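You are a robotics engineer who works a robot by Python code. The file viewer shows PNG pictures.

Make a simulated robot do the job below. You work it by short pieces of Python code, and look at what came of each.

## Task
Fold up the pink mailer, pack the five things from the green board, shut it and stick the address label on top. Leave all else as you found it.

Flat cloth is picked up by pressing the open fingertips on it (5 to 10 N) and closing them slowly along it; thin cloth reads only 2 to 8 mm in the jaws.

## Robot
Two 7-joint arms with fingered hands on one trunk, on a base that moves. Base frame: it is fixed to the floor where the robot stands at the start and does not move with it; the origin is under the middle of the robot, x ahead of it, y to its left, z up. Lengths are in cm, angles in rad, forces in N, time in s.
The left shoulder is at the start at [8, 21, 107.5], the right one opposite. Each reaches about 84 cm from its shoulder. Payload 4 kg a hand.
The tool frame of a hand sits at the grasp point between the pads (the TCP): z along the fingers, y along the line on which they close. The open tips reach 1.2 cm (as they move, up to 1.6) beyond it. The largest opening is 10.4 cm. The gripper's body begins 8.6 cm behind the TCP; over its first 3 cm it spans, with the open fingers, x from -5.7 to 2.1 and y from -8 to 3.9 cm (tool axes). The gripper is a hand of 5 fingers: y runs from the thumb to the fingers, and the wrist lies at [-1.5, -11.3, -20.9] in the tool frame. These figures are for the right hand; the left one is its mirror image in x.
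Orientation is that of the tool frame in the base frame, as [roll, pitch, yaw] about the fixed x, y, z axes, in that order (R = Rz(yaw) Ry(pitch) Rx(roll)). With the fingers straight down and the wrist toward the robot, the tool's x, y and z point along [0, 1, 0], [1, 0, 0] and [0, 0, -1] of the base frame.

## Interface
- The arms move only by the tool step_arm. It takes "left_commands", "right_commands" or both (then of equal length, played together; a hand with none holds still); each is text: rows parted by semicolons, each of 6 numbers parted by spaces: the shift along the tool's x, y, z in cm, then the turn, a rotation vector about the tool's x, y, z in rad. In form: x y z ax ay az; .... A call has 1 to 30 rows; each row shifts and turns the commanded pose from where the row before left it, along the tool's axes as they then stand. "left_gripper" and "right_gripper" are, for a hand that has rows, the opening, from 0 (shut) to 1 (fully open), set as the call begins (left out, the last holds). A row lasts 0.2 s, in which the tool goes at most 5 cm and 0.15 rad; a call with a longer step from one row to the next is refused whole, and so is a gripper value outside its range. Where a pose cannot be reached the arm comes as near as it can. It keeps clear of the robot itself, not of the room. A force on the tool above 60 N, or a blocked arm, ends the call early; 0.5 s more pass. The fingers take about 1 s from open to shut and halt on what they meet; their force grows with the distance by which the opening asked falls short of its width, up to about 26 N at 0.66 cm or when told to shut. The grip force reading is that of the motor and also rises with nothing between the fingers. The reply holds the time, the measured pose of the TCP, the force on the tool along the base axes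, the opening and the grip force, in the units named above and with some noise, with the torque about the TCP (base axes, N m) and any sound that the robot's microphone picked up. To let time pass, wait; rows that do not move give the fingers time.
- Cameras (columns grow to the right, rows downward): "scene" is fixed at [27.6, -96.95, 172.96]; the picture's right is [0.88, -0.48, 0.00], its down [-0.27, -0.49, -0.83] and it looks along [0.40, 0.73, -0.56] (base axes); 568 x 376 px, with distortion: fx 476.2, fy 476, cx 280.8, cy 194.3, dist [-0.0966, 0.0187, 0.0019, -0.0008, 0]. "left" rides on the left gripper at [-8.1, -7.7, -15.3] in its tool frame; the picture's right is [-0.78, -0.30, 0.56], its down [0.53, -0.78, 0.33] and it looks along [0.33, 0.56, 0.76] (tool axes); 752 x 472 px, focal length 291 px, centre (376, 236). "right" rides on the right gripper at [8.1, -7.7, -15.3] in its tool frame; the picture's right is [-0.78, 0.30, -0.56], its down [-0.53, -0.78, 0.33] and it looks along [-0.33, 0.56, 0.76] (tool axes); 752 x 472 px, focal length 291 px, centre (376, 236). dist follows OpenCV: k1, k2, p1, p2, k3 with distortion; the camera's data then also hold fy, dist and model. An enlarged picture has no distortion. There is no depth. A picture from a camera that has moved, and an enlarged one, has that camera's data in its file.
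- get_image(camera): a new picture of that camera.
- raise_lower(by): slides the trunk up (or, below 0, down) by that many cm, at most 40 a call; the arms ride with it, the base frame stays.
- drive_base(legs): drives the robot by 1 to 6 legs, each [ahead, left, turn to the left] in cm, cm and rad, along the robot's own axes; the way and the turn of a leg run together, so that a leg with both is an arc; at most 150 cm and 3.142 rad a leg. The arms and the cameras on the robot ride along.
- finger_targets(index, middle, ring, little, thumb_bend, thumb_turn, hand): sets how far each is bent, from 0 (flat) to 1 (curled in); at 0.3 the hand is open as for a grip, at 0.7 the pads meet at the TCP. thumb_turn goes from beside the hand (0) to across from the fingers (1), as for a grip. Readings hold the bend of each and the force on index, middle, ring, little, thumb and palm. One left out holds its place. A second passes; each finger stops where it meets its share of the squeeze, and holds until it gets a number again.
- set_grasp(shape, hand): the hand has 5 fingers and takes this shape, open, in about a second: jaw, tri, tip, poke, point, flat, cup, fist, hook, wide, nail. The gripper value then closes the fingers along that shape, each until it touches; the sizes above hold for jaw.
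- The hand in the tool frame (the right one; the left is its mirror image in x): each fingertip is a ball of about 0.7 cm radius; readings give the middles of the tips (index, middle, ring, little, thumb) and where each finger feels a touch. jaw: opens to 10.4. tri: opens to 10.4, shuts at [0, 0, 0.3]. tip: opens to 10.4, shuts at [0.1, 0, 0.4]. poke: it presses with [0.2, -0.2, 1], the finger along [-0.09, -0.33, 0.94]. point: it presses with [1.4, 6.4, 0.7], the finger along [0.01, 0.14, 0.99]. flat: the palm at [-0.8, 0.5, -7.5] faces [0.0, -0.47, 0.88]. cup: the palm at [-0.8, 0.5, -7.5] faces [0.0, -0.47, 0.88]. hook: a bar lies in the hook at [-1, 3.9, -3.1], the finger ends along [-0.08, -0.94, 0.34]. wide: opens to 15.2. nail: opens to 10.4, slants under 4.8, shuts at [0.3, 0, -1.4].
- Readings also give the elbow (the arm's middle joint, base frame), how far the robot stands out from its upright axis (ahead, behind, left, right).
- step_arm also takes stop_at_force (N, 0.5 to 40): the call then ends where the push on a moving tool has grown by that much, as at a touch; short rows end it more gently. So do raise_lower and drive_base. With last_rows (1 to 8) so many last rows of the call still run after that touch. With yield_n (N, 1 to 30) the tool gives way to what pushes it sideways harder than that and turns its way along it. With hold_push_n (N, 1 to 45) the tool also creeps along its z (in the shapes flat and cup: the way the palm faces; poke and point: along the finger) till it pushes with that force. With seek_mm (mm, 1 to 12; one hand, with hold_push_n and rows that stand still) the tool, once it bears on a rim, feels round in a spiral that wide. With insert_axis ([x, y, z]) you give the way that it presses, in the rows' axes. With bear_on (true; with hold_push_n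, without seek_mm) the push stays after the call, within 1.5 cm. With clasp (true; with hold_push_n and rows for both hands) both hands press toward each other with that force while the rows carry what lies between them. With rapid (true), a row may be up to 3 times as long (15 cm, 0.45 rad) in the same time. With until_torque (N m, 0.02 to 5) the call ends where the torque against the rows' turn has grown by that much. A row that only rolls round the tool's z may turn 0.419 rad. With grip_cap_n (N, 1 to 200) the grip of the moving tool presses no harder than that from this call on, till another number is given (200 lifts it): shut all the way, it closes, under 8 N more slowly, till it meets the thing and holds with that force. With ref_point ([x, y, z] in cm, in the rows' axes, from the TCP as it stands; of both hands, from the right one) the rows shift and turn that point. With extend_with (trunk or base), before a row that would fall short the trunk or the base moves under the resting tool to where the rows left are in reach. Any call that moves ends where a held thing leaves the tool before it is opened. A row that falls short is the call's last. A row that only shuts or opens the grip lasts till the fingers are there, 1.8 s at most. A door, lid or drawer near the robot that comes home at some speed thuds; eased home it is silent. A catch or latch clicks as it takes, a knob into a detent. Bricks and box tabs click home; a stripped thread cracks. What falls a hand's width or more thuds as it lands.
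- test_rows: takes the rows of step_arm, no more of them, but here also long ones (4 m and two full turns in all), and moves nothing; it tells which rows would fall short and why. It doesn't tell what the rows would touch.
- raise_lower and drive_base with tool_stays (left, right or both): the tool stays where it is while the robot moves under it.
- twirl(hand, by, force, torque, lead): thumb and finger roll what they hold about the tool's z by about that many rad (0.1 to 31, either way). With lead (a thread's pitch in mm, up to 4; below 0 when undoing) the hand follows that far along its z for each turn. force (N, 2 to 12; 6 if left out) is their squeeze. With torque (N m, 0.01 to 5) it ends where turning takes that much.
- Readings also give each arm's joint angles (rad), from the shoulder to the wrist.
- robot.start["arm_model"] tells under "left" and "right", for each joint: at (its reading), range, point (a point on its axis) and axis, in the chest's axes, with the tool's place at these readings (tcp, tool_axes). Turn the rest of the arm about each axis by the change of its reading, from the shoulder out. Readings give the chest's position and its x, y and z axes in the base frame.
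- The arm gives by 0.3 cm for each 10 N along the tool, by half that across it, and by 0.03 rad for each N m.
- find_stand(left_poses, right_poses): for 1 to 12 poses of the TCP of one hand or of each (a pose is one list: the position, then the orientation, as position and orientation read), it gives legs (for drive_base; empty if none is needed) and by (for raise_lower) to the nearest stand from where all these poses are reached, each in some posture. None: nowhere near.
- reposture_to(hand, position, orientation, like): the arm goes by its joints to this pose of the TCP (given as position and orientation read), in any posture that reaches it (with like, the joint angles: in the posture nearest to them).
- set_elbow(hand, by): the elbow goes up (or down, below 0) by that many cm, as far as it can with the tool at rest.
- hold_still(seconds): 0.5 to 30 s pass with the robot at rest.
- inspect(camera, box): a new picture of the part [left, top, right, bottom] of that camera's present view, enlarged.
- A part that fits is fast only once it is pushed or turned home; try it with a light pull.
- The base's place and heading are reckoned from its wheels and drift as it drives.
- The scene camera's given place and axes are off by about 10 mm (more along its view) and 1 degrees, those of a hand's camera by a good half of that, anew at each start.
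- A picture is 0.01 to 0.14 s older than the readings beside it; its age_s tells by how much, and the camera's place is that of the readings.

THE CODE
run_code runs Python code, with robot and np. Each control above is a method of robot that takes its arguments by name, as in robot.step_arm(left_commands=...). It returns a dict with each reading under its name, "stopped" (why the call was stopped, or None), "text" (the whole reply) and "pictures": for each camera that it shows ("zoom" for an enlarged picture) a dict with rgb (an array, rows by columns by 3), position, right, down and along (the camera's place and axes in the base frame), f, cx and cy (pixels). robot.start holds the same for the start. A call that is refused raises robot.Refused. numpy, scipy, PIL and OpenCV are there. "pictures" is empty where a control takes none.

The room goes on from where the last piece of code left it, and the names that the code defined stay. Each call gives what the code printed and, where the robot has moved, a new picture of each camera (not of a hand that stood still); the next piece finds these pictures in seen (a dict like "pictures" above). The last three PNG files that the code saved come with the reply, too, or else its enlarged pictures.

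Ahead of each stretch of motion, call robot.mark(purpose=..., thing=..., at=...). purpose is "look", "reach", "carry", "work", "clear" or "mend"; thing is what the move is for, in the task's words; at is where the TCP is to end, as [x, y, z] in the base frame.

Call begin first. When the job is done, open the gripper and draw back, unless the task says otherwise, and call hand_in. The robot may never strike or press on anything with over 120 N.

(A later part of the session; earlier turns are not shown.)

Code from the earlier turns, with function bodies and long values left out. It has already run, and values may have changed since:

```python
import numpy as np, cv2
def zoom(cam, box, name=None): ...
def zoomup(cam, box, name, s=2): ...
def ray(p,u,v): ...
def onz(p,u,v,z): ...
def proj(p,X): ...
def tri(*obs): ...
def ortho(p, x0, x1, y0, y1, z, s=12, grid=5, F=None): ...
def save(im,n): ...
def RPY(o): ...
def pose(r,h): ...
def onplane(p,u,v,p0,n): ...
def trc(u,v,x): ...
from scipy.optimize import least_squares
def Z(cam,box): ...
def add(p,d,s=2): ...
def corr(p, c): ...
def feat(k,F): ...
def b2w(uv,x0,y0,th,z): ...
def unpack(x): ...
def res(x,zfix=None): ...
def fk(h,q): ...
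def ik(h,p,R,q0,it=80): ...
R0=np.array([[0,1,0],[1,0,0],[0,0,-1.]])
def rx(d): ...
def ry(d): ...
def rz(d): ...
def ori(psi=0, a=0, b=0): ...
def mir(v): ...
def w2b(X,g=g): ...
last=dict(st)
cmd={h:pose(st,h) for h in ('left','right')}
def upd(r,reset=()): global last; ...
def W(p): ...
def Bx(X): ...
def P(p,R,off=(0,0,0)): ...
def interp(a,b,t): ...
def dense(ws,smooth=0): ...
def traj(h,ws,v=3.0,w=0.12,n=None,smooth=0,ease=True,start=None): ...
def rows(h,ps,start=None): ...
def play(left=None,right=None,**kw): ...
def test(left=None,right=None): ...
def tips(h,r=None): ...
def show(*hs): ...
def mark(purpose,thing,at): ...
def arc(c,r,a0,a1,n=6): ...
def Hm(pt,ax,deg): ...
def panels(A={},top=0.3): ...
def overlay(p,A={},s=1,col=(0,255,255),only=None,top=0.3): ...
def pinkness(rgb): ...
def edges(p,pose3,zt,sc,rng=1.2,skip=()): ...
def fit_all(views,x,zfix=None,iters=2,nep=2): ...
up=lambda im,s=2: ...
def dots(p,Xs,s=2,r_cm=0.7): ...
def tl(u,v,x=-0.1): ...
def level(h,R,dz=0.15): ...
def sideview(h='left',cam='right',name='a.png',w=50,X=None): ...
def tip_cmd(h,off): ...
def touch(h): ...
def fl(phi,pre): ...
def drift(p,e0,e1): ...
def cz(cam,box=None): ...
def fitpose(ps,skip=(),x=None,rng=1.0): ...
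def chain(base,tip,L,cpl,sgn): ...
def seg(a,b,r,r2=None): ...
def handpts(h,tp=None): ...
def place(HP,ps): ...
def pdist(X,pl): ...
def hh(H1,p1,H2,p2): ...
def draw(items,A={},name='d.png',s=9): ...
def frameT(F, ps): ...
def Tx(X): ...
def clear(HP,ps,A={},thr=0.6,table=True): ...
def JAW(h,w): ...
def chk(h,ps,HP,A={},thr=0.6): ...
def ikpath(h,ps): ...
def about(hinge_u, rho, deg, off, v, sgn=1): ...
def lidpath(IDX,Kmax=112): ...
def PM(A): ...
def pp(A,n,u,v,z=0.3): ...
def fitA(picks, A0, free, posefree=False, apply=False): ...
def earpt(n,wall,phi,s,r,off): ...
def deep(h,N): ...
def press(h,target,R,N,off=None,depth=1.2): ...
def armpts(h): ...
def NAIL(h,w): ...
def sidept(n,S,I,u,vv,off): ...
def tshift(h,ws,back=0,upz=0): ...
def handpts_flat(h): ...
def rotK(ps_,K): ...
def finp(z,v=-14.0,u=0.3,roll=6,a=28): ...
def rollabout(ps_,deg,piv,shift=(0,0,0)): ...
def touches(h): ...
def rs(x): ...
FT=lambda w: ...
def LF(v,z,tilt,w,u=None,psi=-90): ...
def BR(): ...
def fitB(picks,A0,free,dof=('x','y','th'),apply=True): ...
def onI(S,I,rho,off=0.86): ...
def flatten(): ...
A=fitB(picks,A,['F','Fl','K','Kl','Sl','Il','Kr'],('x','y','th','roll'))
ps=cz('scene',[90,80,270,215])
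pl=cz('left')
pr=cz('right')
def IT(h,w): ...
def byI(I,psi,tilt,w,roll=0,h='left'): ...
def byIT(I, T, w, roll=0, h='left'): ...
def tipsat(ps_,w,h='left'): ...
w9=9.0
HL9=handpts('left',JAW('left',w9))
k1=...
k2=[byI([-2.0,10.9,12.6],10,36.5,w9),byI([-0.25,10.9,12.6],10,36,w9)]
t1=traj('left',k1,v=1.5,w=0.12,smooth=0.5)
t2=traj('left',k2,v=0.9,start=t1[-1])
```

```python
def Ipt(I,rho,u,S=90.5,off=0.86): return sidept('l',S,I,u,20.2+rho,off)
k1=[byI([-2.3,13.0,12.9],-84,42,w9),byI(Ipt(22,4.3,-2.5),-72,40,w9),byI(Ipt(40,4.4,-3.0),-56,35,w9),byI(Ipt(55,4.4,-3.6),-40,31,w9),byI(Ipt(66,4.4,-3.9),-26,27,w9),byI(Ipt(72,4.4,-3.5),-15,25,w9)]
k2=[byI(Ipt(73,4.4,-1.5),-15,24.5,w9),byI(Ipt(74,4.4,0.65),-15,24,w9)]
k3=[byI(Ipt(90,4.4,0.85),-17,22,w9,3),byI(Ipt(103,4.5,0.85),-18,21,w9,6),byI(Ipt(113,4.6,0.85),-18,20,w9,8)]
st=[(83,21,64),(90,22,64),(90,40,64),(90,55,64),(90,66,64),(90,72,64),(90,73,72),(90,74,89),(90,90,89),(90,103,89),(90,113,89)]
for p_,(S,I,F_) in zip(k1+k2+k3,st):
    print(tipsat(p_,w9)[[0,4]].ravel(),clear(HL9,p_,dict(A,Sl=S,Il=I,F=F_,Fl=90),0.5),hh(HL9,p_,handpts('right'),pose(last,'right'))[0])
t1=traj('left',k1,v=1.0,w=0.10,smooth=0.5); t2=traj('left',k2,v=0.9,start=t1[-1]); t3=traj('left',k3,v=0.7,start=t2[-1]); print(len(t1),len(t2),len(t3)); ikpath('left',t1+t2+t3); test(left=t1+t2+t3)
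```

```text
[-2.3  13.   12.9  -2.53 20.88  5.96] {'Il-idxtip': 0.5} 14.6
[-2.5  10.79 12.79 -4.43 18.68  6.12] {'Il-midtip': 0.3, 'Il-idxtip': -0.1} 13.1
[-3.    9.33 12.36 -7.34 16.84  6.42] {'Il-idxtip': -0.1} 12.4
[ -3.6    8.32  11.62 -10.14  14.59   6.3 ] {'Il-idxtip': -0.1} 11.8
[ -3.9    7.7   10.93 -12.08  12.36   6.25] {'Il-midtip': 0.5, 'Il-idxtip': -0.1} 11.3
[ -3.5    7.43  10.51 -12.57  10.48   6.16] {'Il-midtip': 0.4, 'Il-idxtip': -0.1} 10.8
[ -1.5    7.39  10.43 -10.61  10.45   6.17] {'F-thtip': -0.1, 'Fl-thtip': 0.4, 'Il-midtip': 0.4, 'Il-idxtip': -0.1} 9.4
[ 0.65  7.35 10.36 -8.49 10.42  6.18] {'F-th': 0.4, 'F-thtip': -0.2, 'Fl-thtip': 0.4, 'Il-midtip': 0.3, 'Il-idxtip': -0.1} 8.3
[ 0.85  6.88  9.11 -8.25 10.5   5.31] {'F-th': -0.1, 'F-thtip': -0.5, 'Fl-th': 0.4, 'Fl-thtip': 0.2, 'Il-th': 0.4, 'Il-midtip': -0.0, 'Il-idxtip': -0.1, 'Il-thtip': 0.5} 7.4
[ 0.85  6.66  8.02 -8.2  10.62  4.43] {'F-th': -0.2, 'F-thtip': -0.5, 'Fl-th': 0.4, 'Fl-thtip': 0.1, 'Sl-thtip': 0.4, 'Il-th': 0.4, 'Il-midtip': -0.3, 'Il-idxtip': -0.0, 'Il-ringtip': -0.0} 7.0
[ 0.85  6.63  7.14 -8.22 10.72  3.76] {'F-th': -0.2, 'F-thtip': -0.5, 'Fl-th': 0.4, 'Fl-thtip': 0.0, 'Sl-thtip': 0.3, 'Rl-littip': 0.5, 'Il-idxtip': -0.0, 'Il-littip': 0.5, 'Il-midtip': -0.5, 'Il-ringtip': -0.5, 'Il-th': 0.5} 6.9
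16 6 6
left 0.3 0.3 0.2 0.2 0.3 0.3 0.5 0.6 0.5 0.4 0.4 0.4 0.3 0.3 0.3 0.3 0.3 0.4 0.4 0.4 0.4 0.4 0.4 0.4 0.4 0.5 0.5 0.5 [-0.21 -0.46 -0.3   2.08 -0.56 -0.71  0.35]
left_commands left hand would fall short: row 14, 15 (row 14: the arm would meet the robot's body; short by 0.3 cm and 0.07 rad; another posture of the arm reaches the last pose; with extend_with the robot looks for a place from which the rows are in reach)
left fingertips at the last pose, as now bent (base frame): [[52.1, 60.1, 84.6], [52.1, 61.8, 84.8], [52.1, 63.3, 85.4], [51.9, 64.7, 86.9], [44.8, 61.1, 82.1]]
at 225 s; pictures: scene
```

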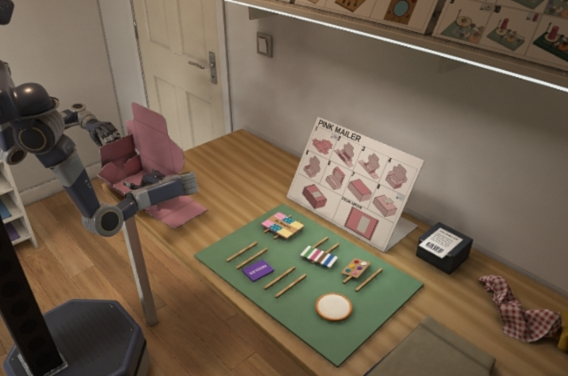

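```python
w9=10.0; HL9=handpts('left',JAW('left',w9))
def kk(I,rho,Tu,Tv,Tz,roll=0):
    Ip=Ipt(I,rho,0); a,b=IT('left',w9); d=np.linalg.norm(a-b)
    Ip[0]=Tu+np.sqrt(d*d-(Tv-Ip[1])**2-(Tz-Ip[2])**2); ps_,x=byIT(Ip,[Tu,Tv,Tz],w9,roll); return ps_
k1=[byI([-2.0,13.0,12.9],-84,40,w9),byI(Ipt(22,4.3,-1.9),-72,37,w9),byI(Ipt(40,4.4,-1.9),-56,32,w9),byI(Ipt(55,4.4,-2.0),-41,28,w9),kk(66,4.4,-11.3,13.0,6.1),kk(71,4.4,-11.9,11.6,6.1),kk(73,4.4,-11.7,10.7,6.1)]
k2=[kk(74,4.4,-10.3,10.4,6.1),kk(75,4.4,-8.6,10.3,6.1)]
k3=[kk(90,4.4,-8.65,10.3,5.2,3),kk(103,4.5,-8.65,10.3,4.4,7),kk(113,4.6,-8.65,10.4,3.8,10)]
st=[(83,21,64),(90,22,64),(90,40,64),(90,55,64),(90,66,64),(90,71,64),(90,73,64),(90,74,74),(90,75,89),(90,90,89),(90,103,89),(90,113,89)]
for p_,(S,I,F_) in zip(k1+k2+k3,st):
    print(tipsat(p_,w9)[[0,4]].ravel(),clear(HL9,p_,dict(A,Sl=S,Il=I,F=F_,Fl=90),0.4))
t1=traj('left',k1,v=1.0,w=0.10,smooth=0.3); t2=traj('left',k2,v=0.9,start=t1[-1]); t3=traj('left',k3,v=0.7,start=t2[-1]); print(len(t1),len(t2),len(t3)); ikpath('left',t1+t2+t3); test(left=t1+t2+t3)
```

```text
[-2.   13.   12.9  -2.33 21.88  5.59] {}
[-1.9  10.79 12.79 -4.18 19.76  5.95] {'Il-midtip': 0.3, 'Il-idxtip': -0.1}
[-1.9   9.33 12.36 -6.88 17.79  6.36] {'Il-idxtip': -0.1}
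[-2.    8.32 11.62 -9.3  15.45  6.31] {'Il-idxtip': -0.1}
[ -2.3    7.7   10.93 -11.3   13.     6.1 ] {'Il-idxtip': -0.1}
[ -2.14   7.47  10.58 -11.9   11.6    6.1 ] {'F-thtip': 0.1, 'Fl-thtip': 0.2, 'Il-midtip': 0.4, 'Il-idxtip': -0.1}
[ -1.57   7.39  10.43 -11.7   10.7    6.1 ] {'F-thtip': -0.2, 'Fl-thtip': 0.3, 'Il-midtip': 0.4, 'Il-idxtip': -0.1}
[ -0.06   7.35  10.36 -10.3   10.4    6.1 ] {'F-thtip': -0.2, 'Il-midtip': 0.3, 'Il-idxtip': -0.1}
[ 1.69  7.31 10.29 -8.6  10.3   6.1 ] {'F-th': 0.4, 'F-thtip': -0.1, 'Il-midtip': 0.3, 'Il-idxtip': -0.1}
[ 1.61  6.88  9.11 -8.65 10.3   5.2 ] {'F-th': 0.1, 'F-thtip': -0.1, 'Il-midtip': -0.0, 'Il-idxtip': -0.1}
[ 1.65  6.66  8.02 -8.65 10.3   4.4 ] {'F-th': 0.1, 'F-thtip': -0.1, 'Il-midtip': -0.3, 'Il-idxtip': -0.0, 'Il-ringtip': 0.0}
[ 1.7   6.63  7.14 -8.65 10.4   3.8 ] {'F-th': 0.1, 'F-thtip': -0.0, 'Il-midtip': -0.4, 'Il-idxtip': -0.0, 'Il-ringtip': -0.4}
16 5 6
left 0.3 0.4 0.3 0.2 0.3 0.3 0.5 0.6 0.5 0.4 0.4 0.4 0.3 0.3 0.3 0.4 0.4 0.4 0.4 0.4 0.4 0.4 0.4 0.5 0.5 0.5 0.5 [-0.13 -0.41 -0.45  2.06 -0.71 -0.84  0.45]
left_commands left hand would fall short: row 15, 16, 25, 26 (row 15: the arm would meet the robot's body; short by 0.4 cm and 0.07 rad; another posture of the arm reaches the last pose; with extend_with the robot looks for a place from which the rows are in reach)
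left fingertips at the last pose, as now bent (base frame): [[52.4, 60.3, 84.5], [52.3, 61.9, 84.8], [52.2, 63.4, 85.5], [51.9, 64.8, 86.9], [44.9, 60.8, 82.3]]
at 225 s; pictures: scene
```

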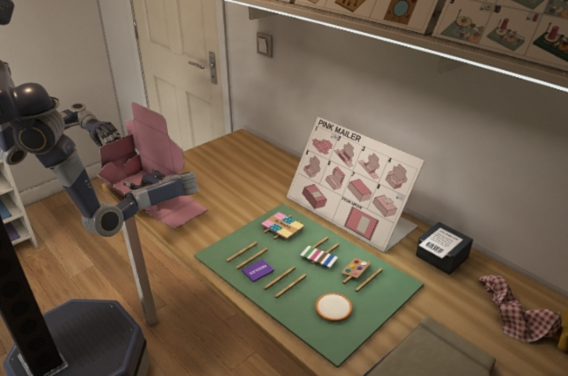

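```python
def plan(Tv,rl,Tz=6.1):
    k1=[byI([-2.0,13.0,12.9],-84,40,w9),byI(Ipt(22,4.3,-1.9),-72,37,w9),byI(Ipt(40,4.4,-1.9),-56,32,w9,rl/3),byI(Ipt(55,4.4,-2.0),-41,28,w9,rl*2/3),kk(66,4.4,-11.3,13.0,Tz,rl),kk(72,4.4,-11.9,11.8,Tz,rl),kk(75,4.4,-11.6,Tv+.15,Tz,rl)]
    k2=[kk(76,4.4,-10.3,Tv,Tz,rl),kk(77,4.4,-8.6,Tv-0.1,Tz,rl)]
    k3=[kk(90,4.4,-8.65,Tv,5.2,rl+1),kk(103,4.5,-8.65,Tv,4.4,rl+3),kk(113,4.6,-8.65,Tv,3.8,rl+4)]
    t1=traj('left',k1,v=1.0,w=0.10,smooth=0.3); t2=traj('left',k2,v=0.9,start=t1[-1]); t3=traj('left',k3,v=0.7,start=t2[-1]); return t1,t2,t3
for Tv in (10.6,11.0):
    for rl in (-8,0,8,15):
        t1,t2,t3=plan(Tv,rl); print(Tv,rl,len(t1+t2+t3),robot.test_rows(left_commands=rows('left',t1+t2+t3))['text'].split('\n')[0][:140])
```

```text
10.6 -8 25 every row is in reach
10.6 0 26 left hand would fall short: row 15, 16 (row 15: the arm would meet the robot's body; short by 0.5 cm and 0.07 rad; another posture of the ar
10.6 8 27 left hand would fall short: row 14, 15, 16 (row 14: the arm would meet the robot's body; short by 0.4 cm and 0.07 rad; another posture of th
10.6 15 28 left hand would fall short: row 14, 15, 16, 18 (row 14: the arm would meet the robot's body; short by 0.5 cm and 0.087 rad; another posture 
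11.0 -8 25 every row is in reach
11.0 0 26 left hand would fall short: row 15, 16 (row 15: the arm would meet the robot's body; short by 0.5 cm and 0.087 rad; another posture of the a
11.0 8 26 left hand would fall short: row 14, 15, 16 (row 14: the arm would meet the robot's body; short by 0.6 cm and 0.087 rad; another posture of t
11.0 15 27 left hand would fall short: row 14, 15, 16 (row 14: the arm would meet the robot's body; short by 0.5 cm and 0.105 rad; another posture of t
at 225 s; pictures: scene
```

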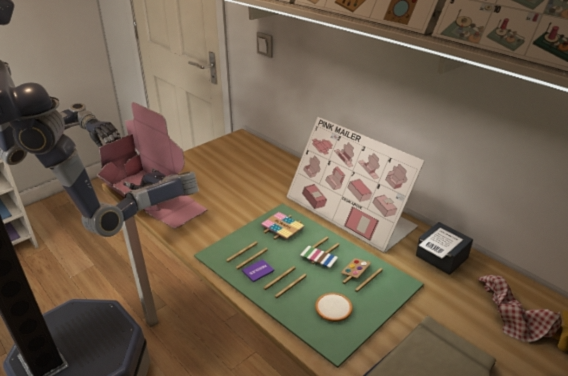

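```python
t1,t2,t3=plan(10.7,-8)
mark('work','pink mailer: left side wall up, inner wall over, front wall upright',t2[-1][0])
# the jaw opens while the hand starts to turn; the hand draws back by as much as the fingers open
r=play(left=t1[:8],left_gripper=w9/10.4); show('left')
if not r['stopped']: r=play(left=t1[8:]+t2)
show(); print(touches('right'),touches('left'))
A.update(Sl=90,Il=75,F=89,Fl=90,Kl=90)
ps=cz('scene',[90,100,230,205]); pl=cz('left'); pr=cz('right')
save(overlay(ps,A,2),'a.png');save(overlay(pl,A,1.5),'b.png');save(overlay(pr,A,1.5),'c.png')
```

```text
left joints allow a turn about the tool's z of: [4.712, -1.396]
left tcp [-4.57 13.39  9.64] err [-0.03 -0.13  0.08] 0.010 F [0.23 1.4  1.5 ] w 9.56 ff [2.5, 0.0, 0.0, 0.0, 0.0, 0.1] 
   idx [-2.23  9.61 11.82] mid [-0.49 10.1  12.26] th [-7.58 17.17  6.46] q [ 1.45 -0.46 -0.67  2.01  0.92 -1.74 -1.51]
left joints allow a turn about the tool's z of: [0.0, 0.0]
left tcp [-3.74  9.02  8.36] err [-0.28 -0.25 -0.03] 0.003 F [-2.56  1.54  1.8 ] w 9.56 ff [2.3, 0.0, 0.0, 0.1, 1.1, 0.1] 
   idx [0.64 7.15 9.78] mid [1.9  8.63 9.88] th [-8.9  10.4   6.14] q [ 1.31 -1.06 -0.68  2.17  0.48 -0.99 -1.4 ]
right tcp [-3.14 -5.57  1.16] err [-0.04  0.04 -0.02] 0.008 F [ 2.3   4.62 33.5 ] w 10.02 ff [0.0, 17.4, 14.2, 0.0, 0.1, 3.0] 
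   idx [-3.59 -5.3   1.3 ] mid [-1.86 -3.25  1.19] th [-10.01  -7.43  10.68] q [ 0.68  0.4  -0.82  1.13  1.46 -1.63 -1.53]
[None, array([-1.56, -2.78,  0.5 ]), array([-0.09, -3.84,  0.44]), None, None] [array([0.69, 7.07, 9.14]), None, None, None, array([-8.13, 10.37,  6.98])]
at 230 s; pictures: scene, left, a.png, b.png, c.png
```

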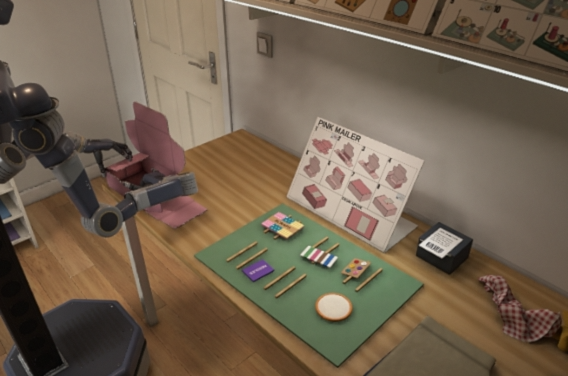

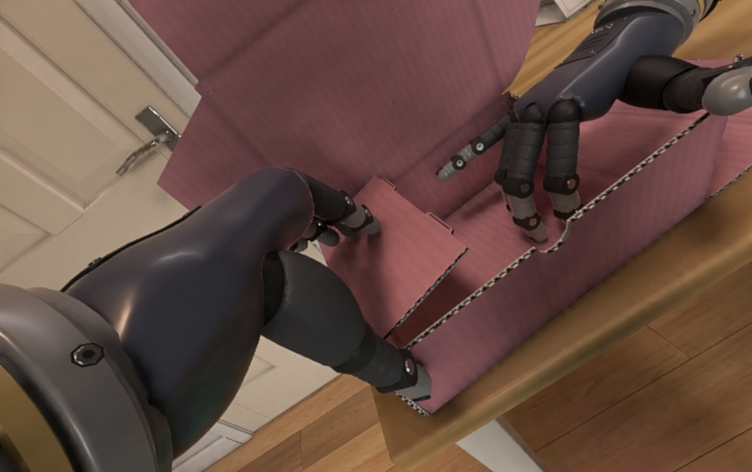

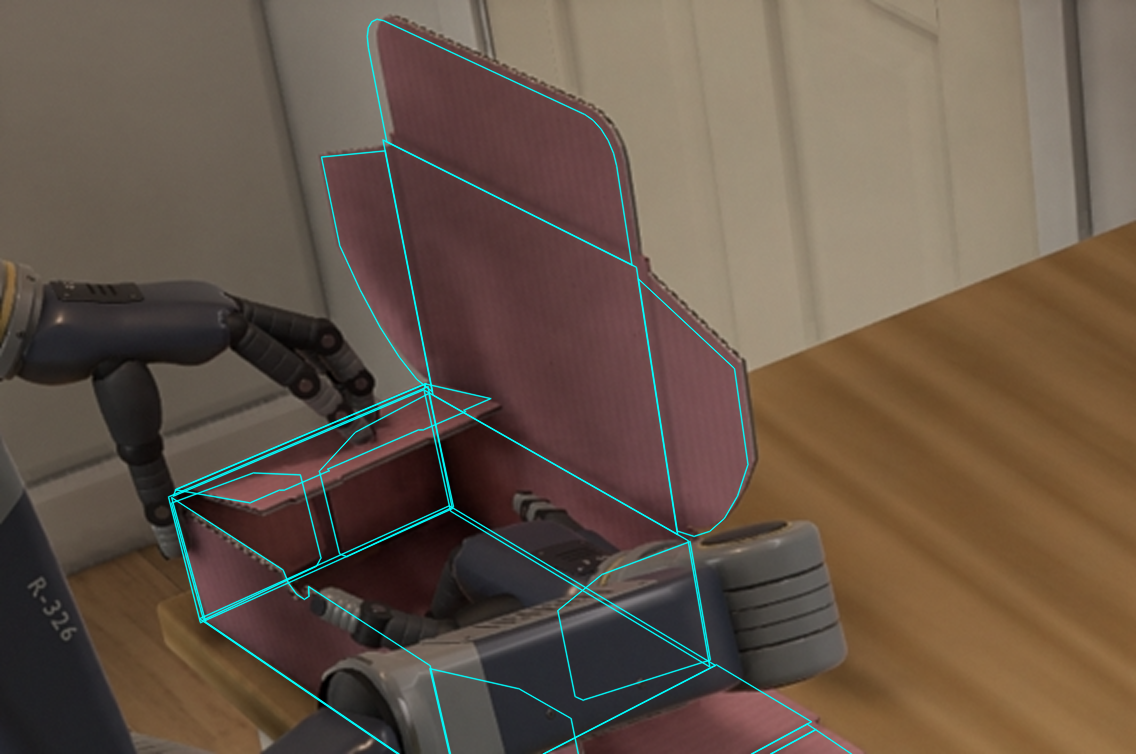

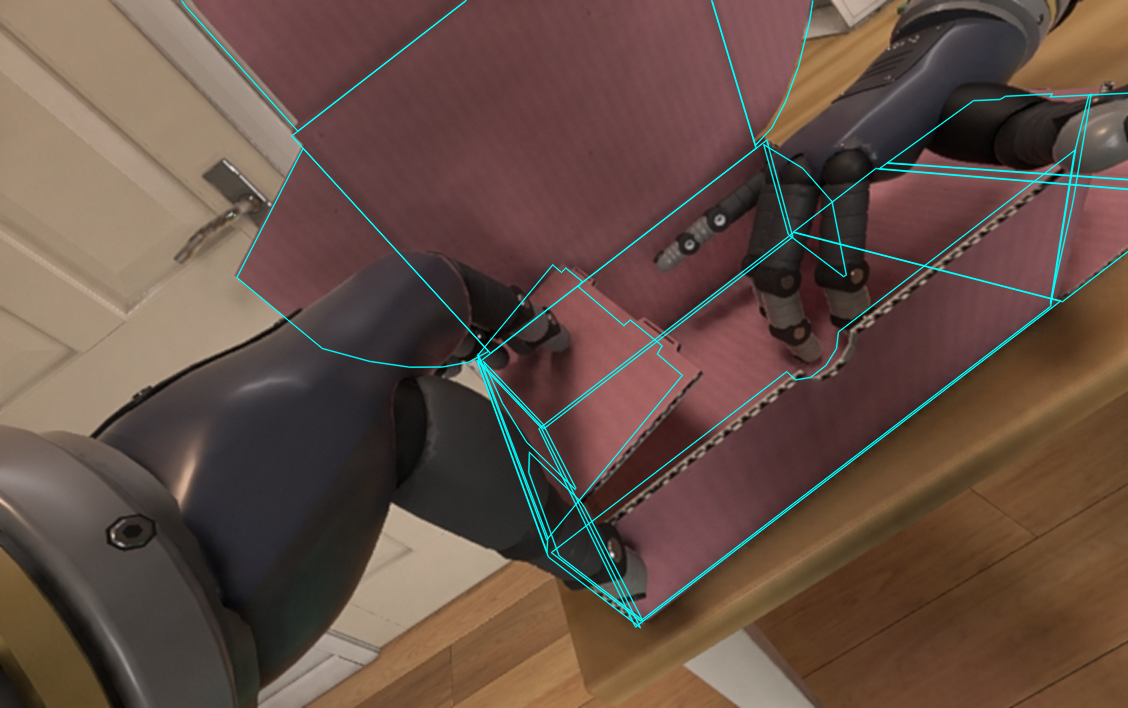

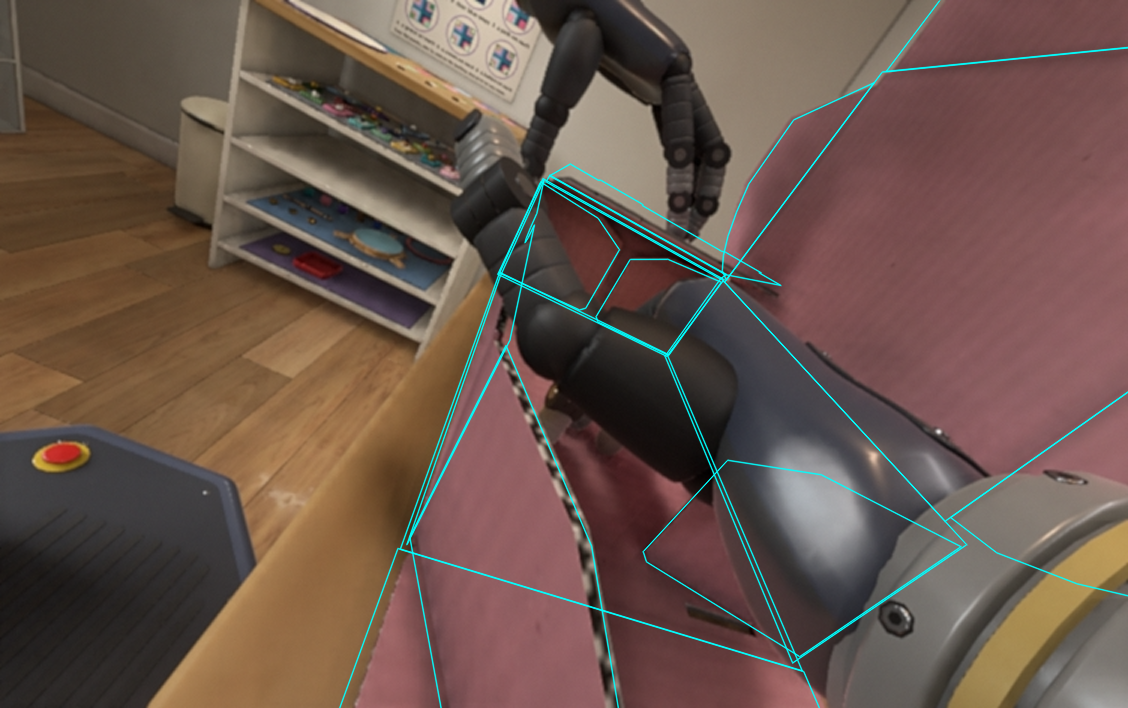

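```python
def kw_(w,I,rho,Tu,Tv,Tz,roll=0):
    Ip=Ipt(I,rho,0); a,b=IT('left',w); d=np.linalg.norm(a-b); q=d*d-(Tv-Ip[1])**2-(Tz-Ip[2])**2
    Ip[0]=Tu+np.sqrt(q); ps_,x=byIT(Ip,[Tu,Tv,Tz],w,roll); return ps_
def k90(w,I,rho,Tv=12.85,u=-1.9):
    Ip=Ipt(I,rho,u); d=w+1.49; dv=min(Tv-Ip[1],d); return byI(Ip,-90,np.degrees(np.arccos(dv/d)),w)
stages=[(9.8,[(92,kw_(9.8,92,4.4,-8.5,10.9,5.2,-4)),(100,kw_(9.8,100,4.4,-8.6,11.8,4.5,2)),(103,kw_(9.8,103,4.4,-8.5,12.7,4.3,5)),(104,kw_(9.8,104,4.4,-7.9,13.1,4.2,6)),(105,kw_(9.8,105,4.4,-6.8,12.9,4.2,7))]),
 (7.9,[(110,kw_(7.9,110,4.5,-5.2,12.85,3.9,8))]),
 (6.1,[(118,kw_(6.1,118,4.6,-3.6,12.85,3.7,6))]),
 (4.6,[(133,k90(4.6,133,4.7))]),
 (3.1,[(152,k90(3.1,152,4.9))]),
 (1.7,[(171,k90(1.7,171,5.1))])]
allp=[]; cur=cmd['left']; TR=[]
for w_,ks in stages:
    H_=handpts('left',JAW('left',w_))
    for I_,p_ in ks: print(w_,I_,tipsat(p_,w_)[[0,4]].ravel(),clear(H_,p_,dict(A,Il=I_),0.2),hh(H_,p_,handpts('right'),pose(last,'right'))[0])
    t=traj('left',[k[1] for k in ks],v=0.8,w=0.11,start=cur,smooth=0.3); cur=t[-1]; allp+=t; TR.append((w_,t))
print([len(t) for _,t in TR]); ikpath('left',allp); test(left=allp)
```

```text
9.8 92 [ 1.36  6.84  8.95 -8.5  10.9   5.2 ] {'F-th': -0.2, 'F-thtip': -0.2, 'Fl-th': -0.0, 'Fl-thtip': 0.1, 'Sl-th': 0.2, 'Il-midtip': -0.3, 'Il-idxtip': -0.1, 'Il-ringtip': -0.0} 7.1
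9.8 100 [ 0.79  6.76  8.29 -8.6  11.8   4.5 ] {'F-th': 0.1, 'F-thtip': -0.1, 'Fl-th': 0.1, 'Fl-thtip': -0.1, 'Sl-th': 0.1, 'Sl-thtip': -0.1, 'Il-midtip': -0.3, 'Il-idxtip': -0.1, 'Il-ringtip': -0.1} 7.2
9.8 103 [ 0.36  6.75  8.04 -8.5  12.7   4.3 ] {'Sl-thtip': 0.2, 'Il-midtip': -0.3, 'Il-idxtip': -0.0, 'Il-ringtip': -0.0} 7.3
9.8 104 [ 0.67  6.75  7.96 -7.9  13.1   4.2 ] {'Sl-th': 0.2, 'Il-midtip': -0.3, 'Il-idxtip': -0.0, 'Il-ringtip': -0.0} 7.2
9.8 105 [ 1.95  6.75  7.87 -6.8  12.9   4.2 ] {'F-th': 0.1, 'Fl-th': -0.0, 'Fl-thtip': 0.2, 'Sl-th': -0.3, 'Sl-thtip': -0.1, 'Rl-th': -0.3, 'Il-th': 0.2, 'Il-midtip': -0.3, 'Il-idxtip': -0.0, 'Il-ringtip': -0.0} 6.6
7.9 110 [ 0.98  6.69  7.43 -5.2  12.85  3.9 ] {'Sl-th': -0.0, 'Sl-thtip': 0.0, 'Rl-th': -0.0, 'Il-midtip': -0.3, 'Il-idxtip': -0.0, 'Il-ringtip': -0.1} 6.9
6.1 118 [-0.22  6.73  6.72 -3.6  12.85  3.7 ] {'Sl-thtip': 0.0, 'Il-midtip': -0.4, 'Il-idxtip': -0.0, 'Il-ringtip': -0.3} 7.4
4.6 133 [-1.9   7.14  5.46 -1.3  12.88  3.44] {'Sl-thtip': 0.1, 'Il-midtip': -0.0, 'Il-idxtip': -0.0} 6.6
3.1 152 [-1.9   8.08  4.01 -1.3  12.67  4.11] {'Fl-thtip': 0.1, 'Sl-th': -0.1, 'Sl-thtip': -0.2, 'Rl-th': 0.0, 'Il-midtip': -0.0, 'Il-idxtip': -0.0} 5.9
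1.7 171 [-1.9   9.48  2.93 -1.3  12.67  3.03] {'Fl-thtip': 0.1, 'Sl-th': 0.1, 'Sl-thtip': -0.2, 'Il-midtip': -0.0, 'Il-idxtip': 0.0, 'Il-ringtip': 0.2} 6.8
[7, 2, 4, 8, 5, 2]
left 0.4 0.4 0.4 0.4 0.5 0.5 0.5 0.5 0.5 0.5 0.6 0.6 0.6 0.7 0.7 0.7 0.6 0.4 0.3 0.3 0.3 0.3 0.3 0.3 0.4 0.4 0.5 0.6 [ 1.03  0.55 -1.4   1.64  1.11 -1.4  -1.06]
left_commands every row is in reach
left fingertips at the last pose, as now bent (base frame): [[51.0, 58.8, 80.7], [52.8, 58.5, 80.8], [54.4, 59.0, 81.2], [55.8, 59.6, 83.0], [48.3, 69.0, 81.0]]
at 230 s; pictures: scene
```

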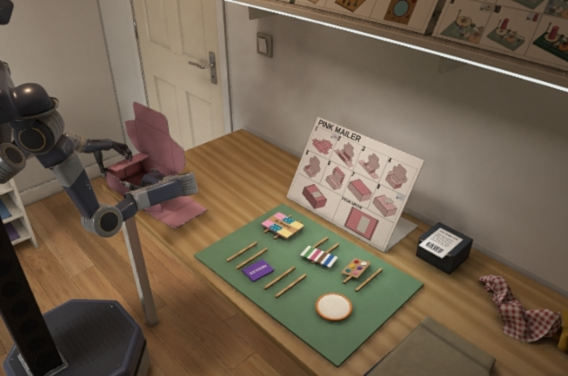

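```python
stages[0][1][-1]=(105,kw_(9.8,105,4.4,-6.9,13.1,4.2,7))
mark('work','pink mailer: roll the left inner wall down',stages[3][1][-1][1][0])
for i,(w_,ks) in enumerate(stages[:3]):
    t=traj('left',[k[1] for k in ks],v=0.8,w=0.11,smooth=0.3,ease=False)
    r=play(left=t,**({} if i==0 else dict(left_gripper=w_/10.4))); show('left')
    if r['stopped']: break
print(touches('left'),last['right_finger forces'])
A.update(Il=118)
ps=cz('scene',[100,125,200,200]); pl=cz('left'); pr=cz('right',[280,40,580,240])
save(overlay(ps,A,2),'a.png');save(overlay(pl,A,1.5),'b.png');save(pr['rgb'],'c.png')
```

```text
left joints allow a turn about the tool's z of: [5.061, -0.349]
left tcp [-2.85  9.9   6.36] err [-0.31 -0.29 -0.03] 0.005 F [-5.54  0.07  2.  ] w 9.35 ff [2.1, 0.0, 0.0, 0.0, 3.8, 0.0] 
   idx [0.65 6.93 7.22] mid [2.36 7.89 8.12] th [-7.65 13.05  4.18] q [ 1.3  -0.96 -0.71  2.11  0.47 -1.03 -1.66]
left joints allow a turn about the tool's z of: [5.061, -0.524]
left tcp [-2.06 10.03  5.98] err [-0.02 -0.   -0.03] 0.005 F [-0.92  2.07  2.2 ] w 8.81 ff [1.6, 0.4, 0.1, 0.0, 2.8, 0.0] 
   idx [1.06 6.65 7.24] mid [2.15 7.88 7.67] th [-5.06 12.87  3.66] q [ 1.29 -0.82 -0.69  2.06  0.6  -1.15 -1.7 ]
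left joints allow a turn about the tool's z of: [4.712, -1.222]
left tcp [-1.78  9.81  5.48] err [-0.01 -0.23 -0.07] 0.004 F [ 0.74 -0.65  1.2 ] w 7.37 ff [1.0, 1.0, 0.5, 0.0, 0.9, 0.0] 
   idx [-0.09  6.23  6.76] mid [1.43 7.04 7.1 ] th [-3.74 12.92  3.3 ] q [ 1.35 -0.54 -0.79  1.95  0.71 -1.44 -1.64]
[array([-0.05,  6.49,  6.12]), array([1.77, 7.11, 6.38]), array([2.46, 8.55, 6.85]), None, array([-3.71, 12.21,  3.36])] [0.1, 18.0, 13.9, 0.0, 0.0, 3.4]
at 234 s; pictures: scene, left, a.png, b.png, c.png
```

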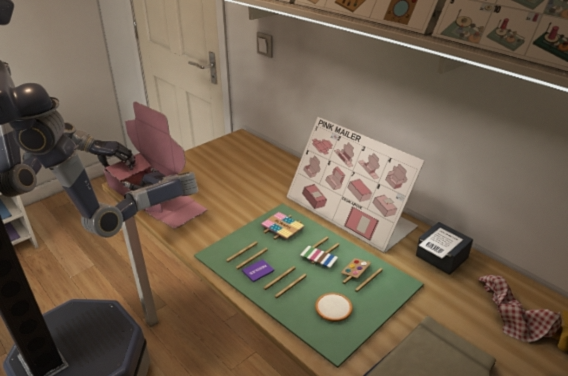

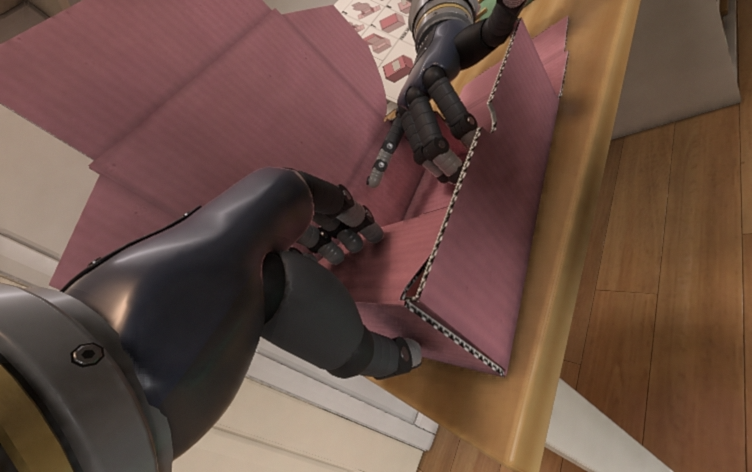

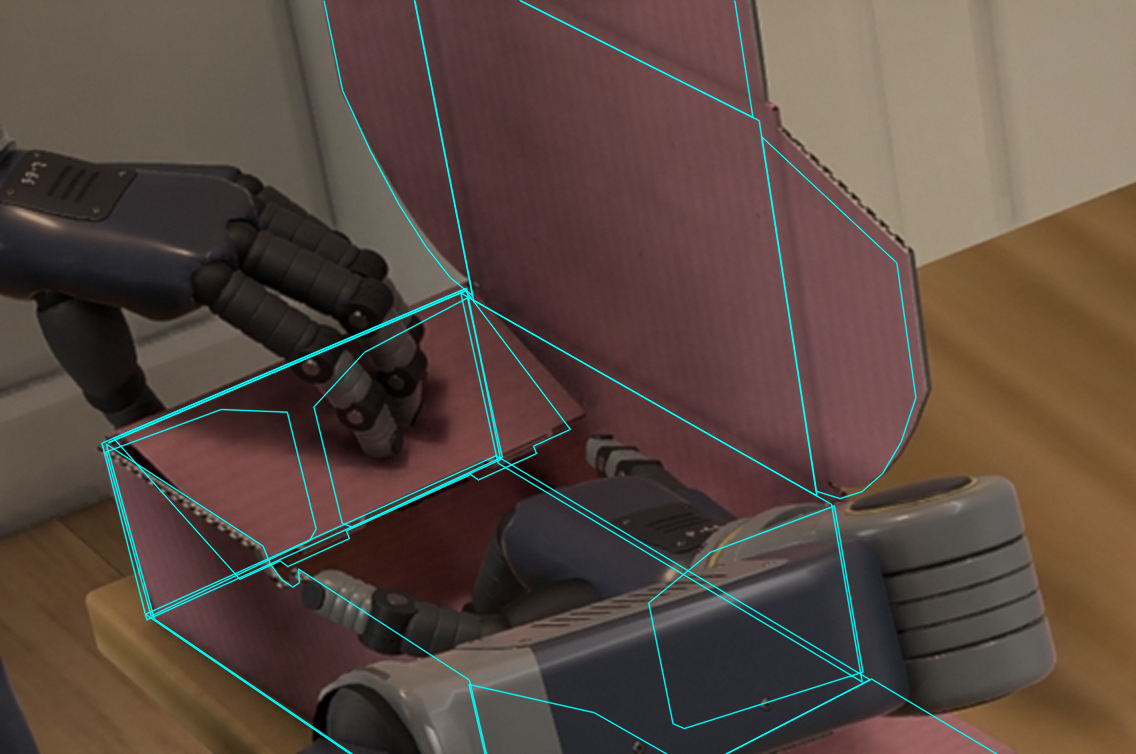

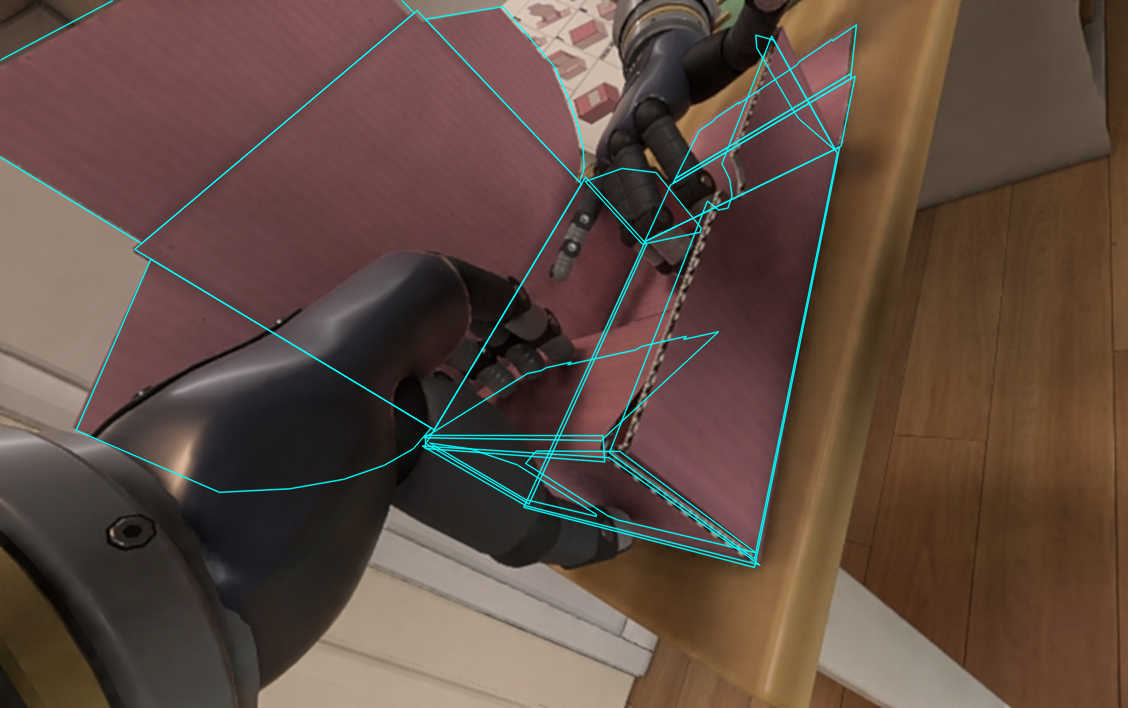

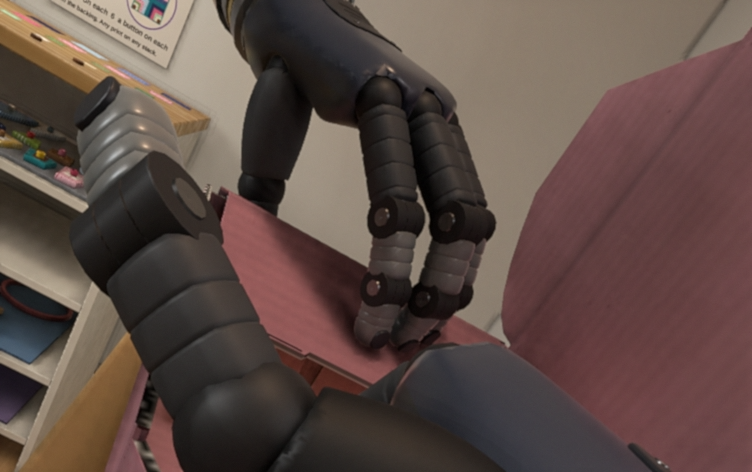

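```python
for i,(w_,ks) in enumerate(stages[3:]):
    t=traj('left',[k[1] for k in ks],v=0.6,w=0.10,smooth=0.3,ease=False)
    r=play(left=t+[t[-1]],left_gripper=w_/10.4); show('left'); print(touches('left'))
    if r['stopped']: break
print(last['right_finger forces'])
A.update(Il=171)
ps=cz('scene',[100,140,170,190]); pl=cz('left'); pr=cz('right',[280,60,540,240])
save(ps['rgb'],'a.png');save(overlay(pl,A,1.5),'b.png');save(pr['rgb'],'c.png')
```

```text
left joints allow a turn about the tool's z of: [2.443, -3.316]
left tcp [-1.32  9.98  4.84] err [-0.02 -0.12  0.07] 0.007 F [-1.49  0.26  1.3 ] w 4.26 ff [2.2, 1.0, 0.0, 0.0, 3.8, 0.0] 
   idx [-1.96  7.15  5.35] mid [-0.2   7.19  5.42] th [-1.53 12.78  3.49] q [ 1.16  0.37 -1.26  1.57  1.33 -1.47 -1.37]
[array([-1.96,  7.58,  5.  ]), array([-0.21,  7.58,  4.83]), None, None, array([-1.46, 12.2 ,  3.52])]
left joints allow a turn about the tool's z of: [2.793, -0.524]
left tcp [-1.17 10.36  4.27] err [ 0.13  0.01 -0.12] 0.009 F [-1.75  4.75  0.6 ] w 2.96 ff [2.0, 0.7, 0.0, 0.0, 7.7, 0.1] 
   idx [-1.72  8.45  3.92] mid [-0.06  8.35  3.79] th [-1.16 12.71  3.97] q [ 0.96  0.5  -1.31  1.68  1.04 -1.46 -1.03]
[array([-1.77,  8.97,  3.66]), array([-0.06,  8.98,  3.76]), None, None, array([-1.22, 12.13,  3.92])]
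left joints allow a turn about the tool's z of: [2.793, -3.491]
left tcp [-1.27 10.91  3.98] err [ 0.03 -0.14  0.67] 0.010 F [ 1.01  4.19 15.1 ] w 2.32 ff [10.8, 5.9, 0.0, 0.0, 18.7, 0.0] 
   idx [-1.79  9.42  3.7 ] mid [-0.14  9.38  3.71] th [-1.27 12.54  3.78] q [ 1.    0.49 -1.32  1.68  1.04 -1.46 -1.06]
[array([-1.76,  9.8 ,  3.61]), array([-0.02,  9.77,  3.49]), None, None, array([-1.33, 12.29,  3.79])]
[0.1, 17.7, 14.4, 0.0, 0.0, 2.7]
at 239 s; pictures: scene, left, a.png, b.png, c.png
```

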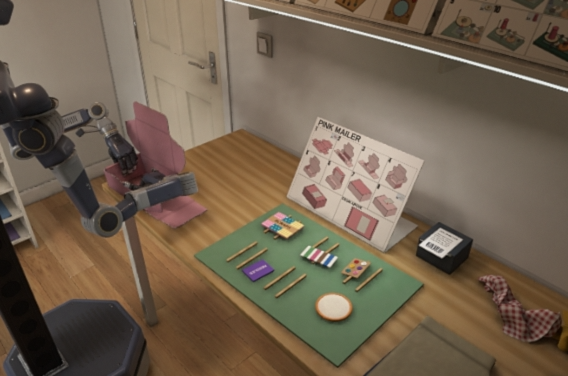

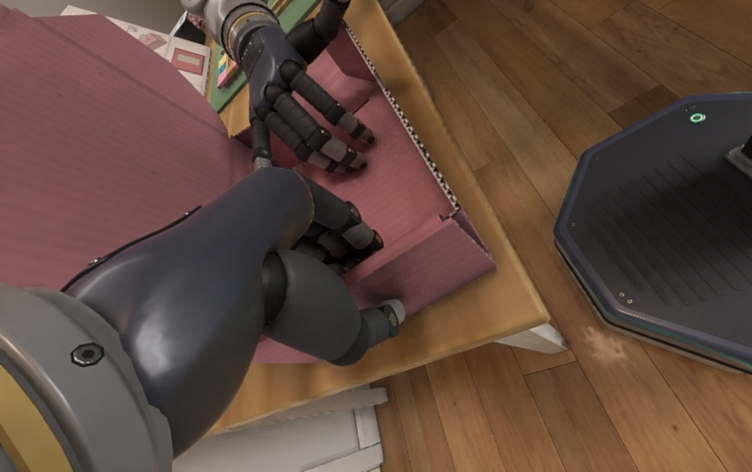

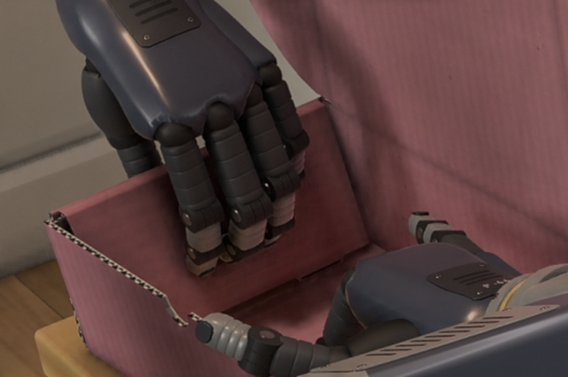

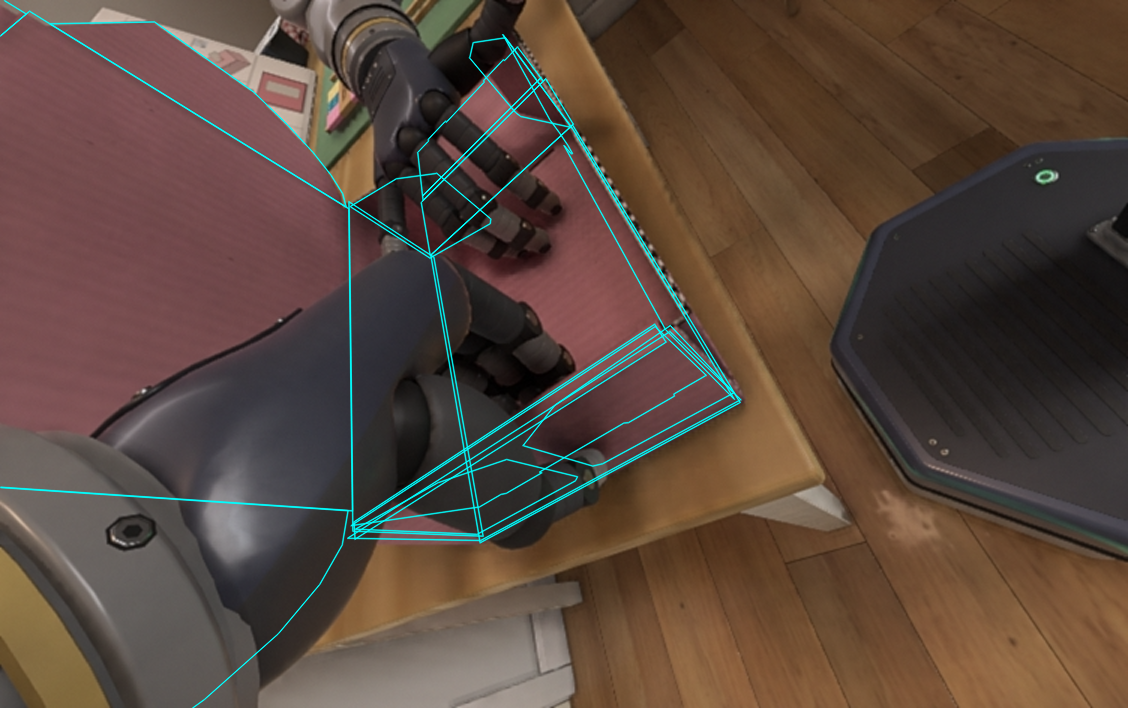

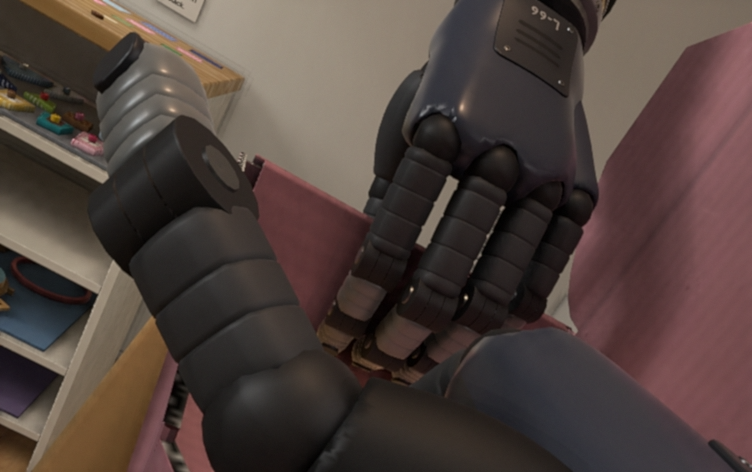

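```python
z=cz('scene',[112,168,152,194]); im=np.clip((z['rgb']/255.)**0.55*255,0,255).astype(np.uint8); z2=dict(z,rgb=im)
save(up(im,2) if False else cv2.resize(im,None,fx=2,fy=2,interpolation=cv2.INTER_CUBIC),'a.png'); save(overlay(z2,dict(A,Il=163),2,only=['Il','B']),'b.png')
z3=cz('left',[380,170,520,290]); save(np.clip((z3['rgb']/255.)**0.6*255,0,255).astype(np.uint8),'c.png'); print(last['text'][:1500])
```

```text
time: 239.0
left_position: [49.98, 63.65, 81.96]
left_orientation: [3.141, -0.007, 0.313]
left_ft_force: [-0.3, 4.3, 15.1]
left_wrist_torque: [0.01, -0.02, 0.02]
left_width: 2.32
left_gripper_force: 23.0
left_shape: jaw
left_bend: [0.65, 0.65, 0.59, 0.66, 0.61, 1.0]
left_finger forces: [10.8, 5.9, 0.0, 0.0, 18.7, 0.0]
left_fingertips: [[-0.53, 1.48, 0.28], [1.12, 1.54, 0.28], [2.72, 2.17, -0.04], [4.41, 1.4, -1.26], [0.01, -1.63, 0.2]]
left_touch: [[-0.5, 1.1, 0.37], [1.24, 1.15, 0.5], -, -, [-0.05, -1.38, 0.19]]
left_joint angles: [0.997, 0.487, -1.321, 1.677, 1.042, -1.461, -1.059]
left_elbow: [19.91, 80.66, 94.61]
right_position: [53.14, 47.47, 79.04]
right_orientation: [2.619, -0.211, -2.813]
right_ft_force: [1.9, 4.0, 34.4]
right_still pressing with: 28
right_wrist_torque: [0.91, -0.72, -0.01]
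right_width: 10.02
right_gripper_force: 17.9
right_shape: fingers
right_bend: [0.72, 0.56, 0.64, 0.0, 0.74, 0.0]
right_finger forces: [0.1, 17.7, 14.4, 0.0, 0.0, 2.7]
right_fingertips: [[0.47, 0.26, 0.1], [-1.3, 2.13, 0.88], [-2.83, 1.51, 0.13], [-6.67, 7.61, -4.01], [8.74, 2.48, -7.67]]
right_touch: [-, [-1.75, 2.13, 1.67], [-3.2, 1.3, 0.79], -, -]
right_joint angles: [0.679, 0.4, -0.824, 1.134, 1.456, -1.632, -1.531]
right_elbow: [35.06, 20.19, 93.12]
left joints allow a turn about the tool's z of: [2.793, -3.491]
trunk travel left (down, up): [-59.1, 24.9]
robot x, y, heading: [13.82, 44.8, 0.23]
stands out: [49.4, 27.0, 40.6, 34.4]
chest position: [13.63, 45.1, 121.45]
chest ax
at 239 s; pictures: a.png, b.png, c.png
```

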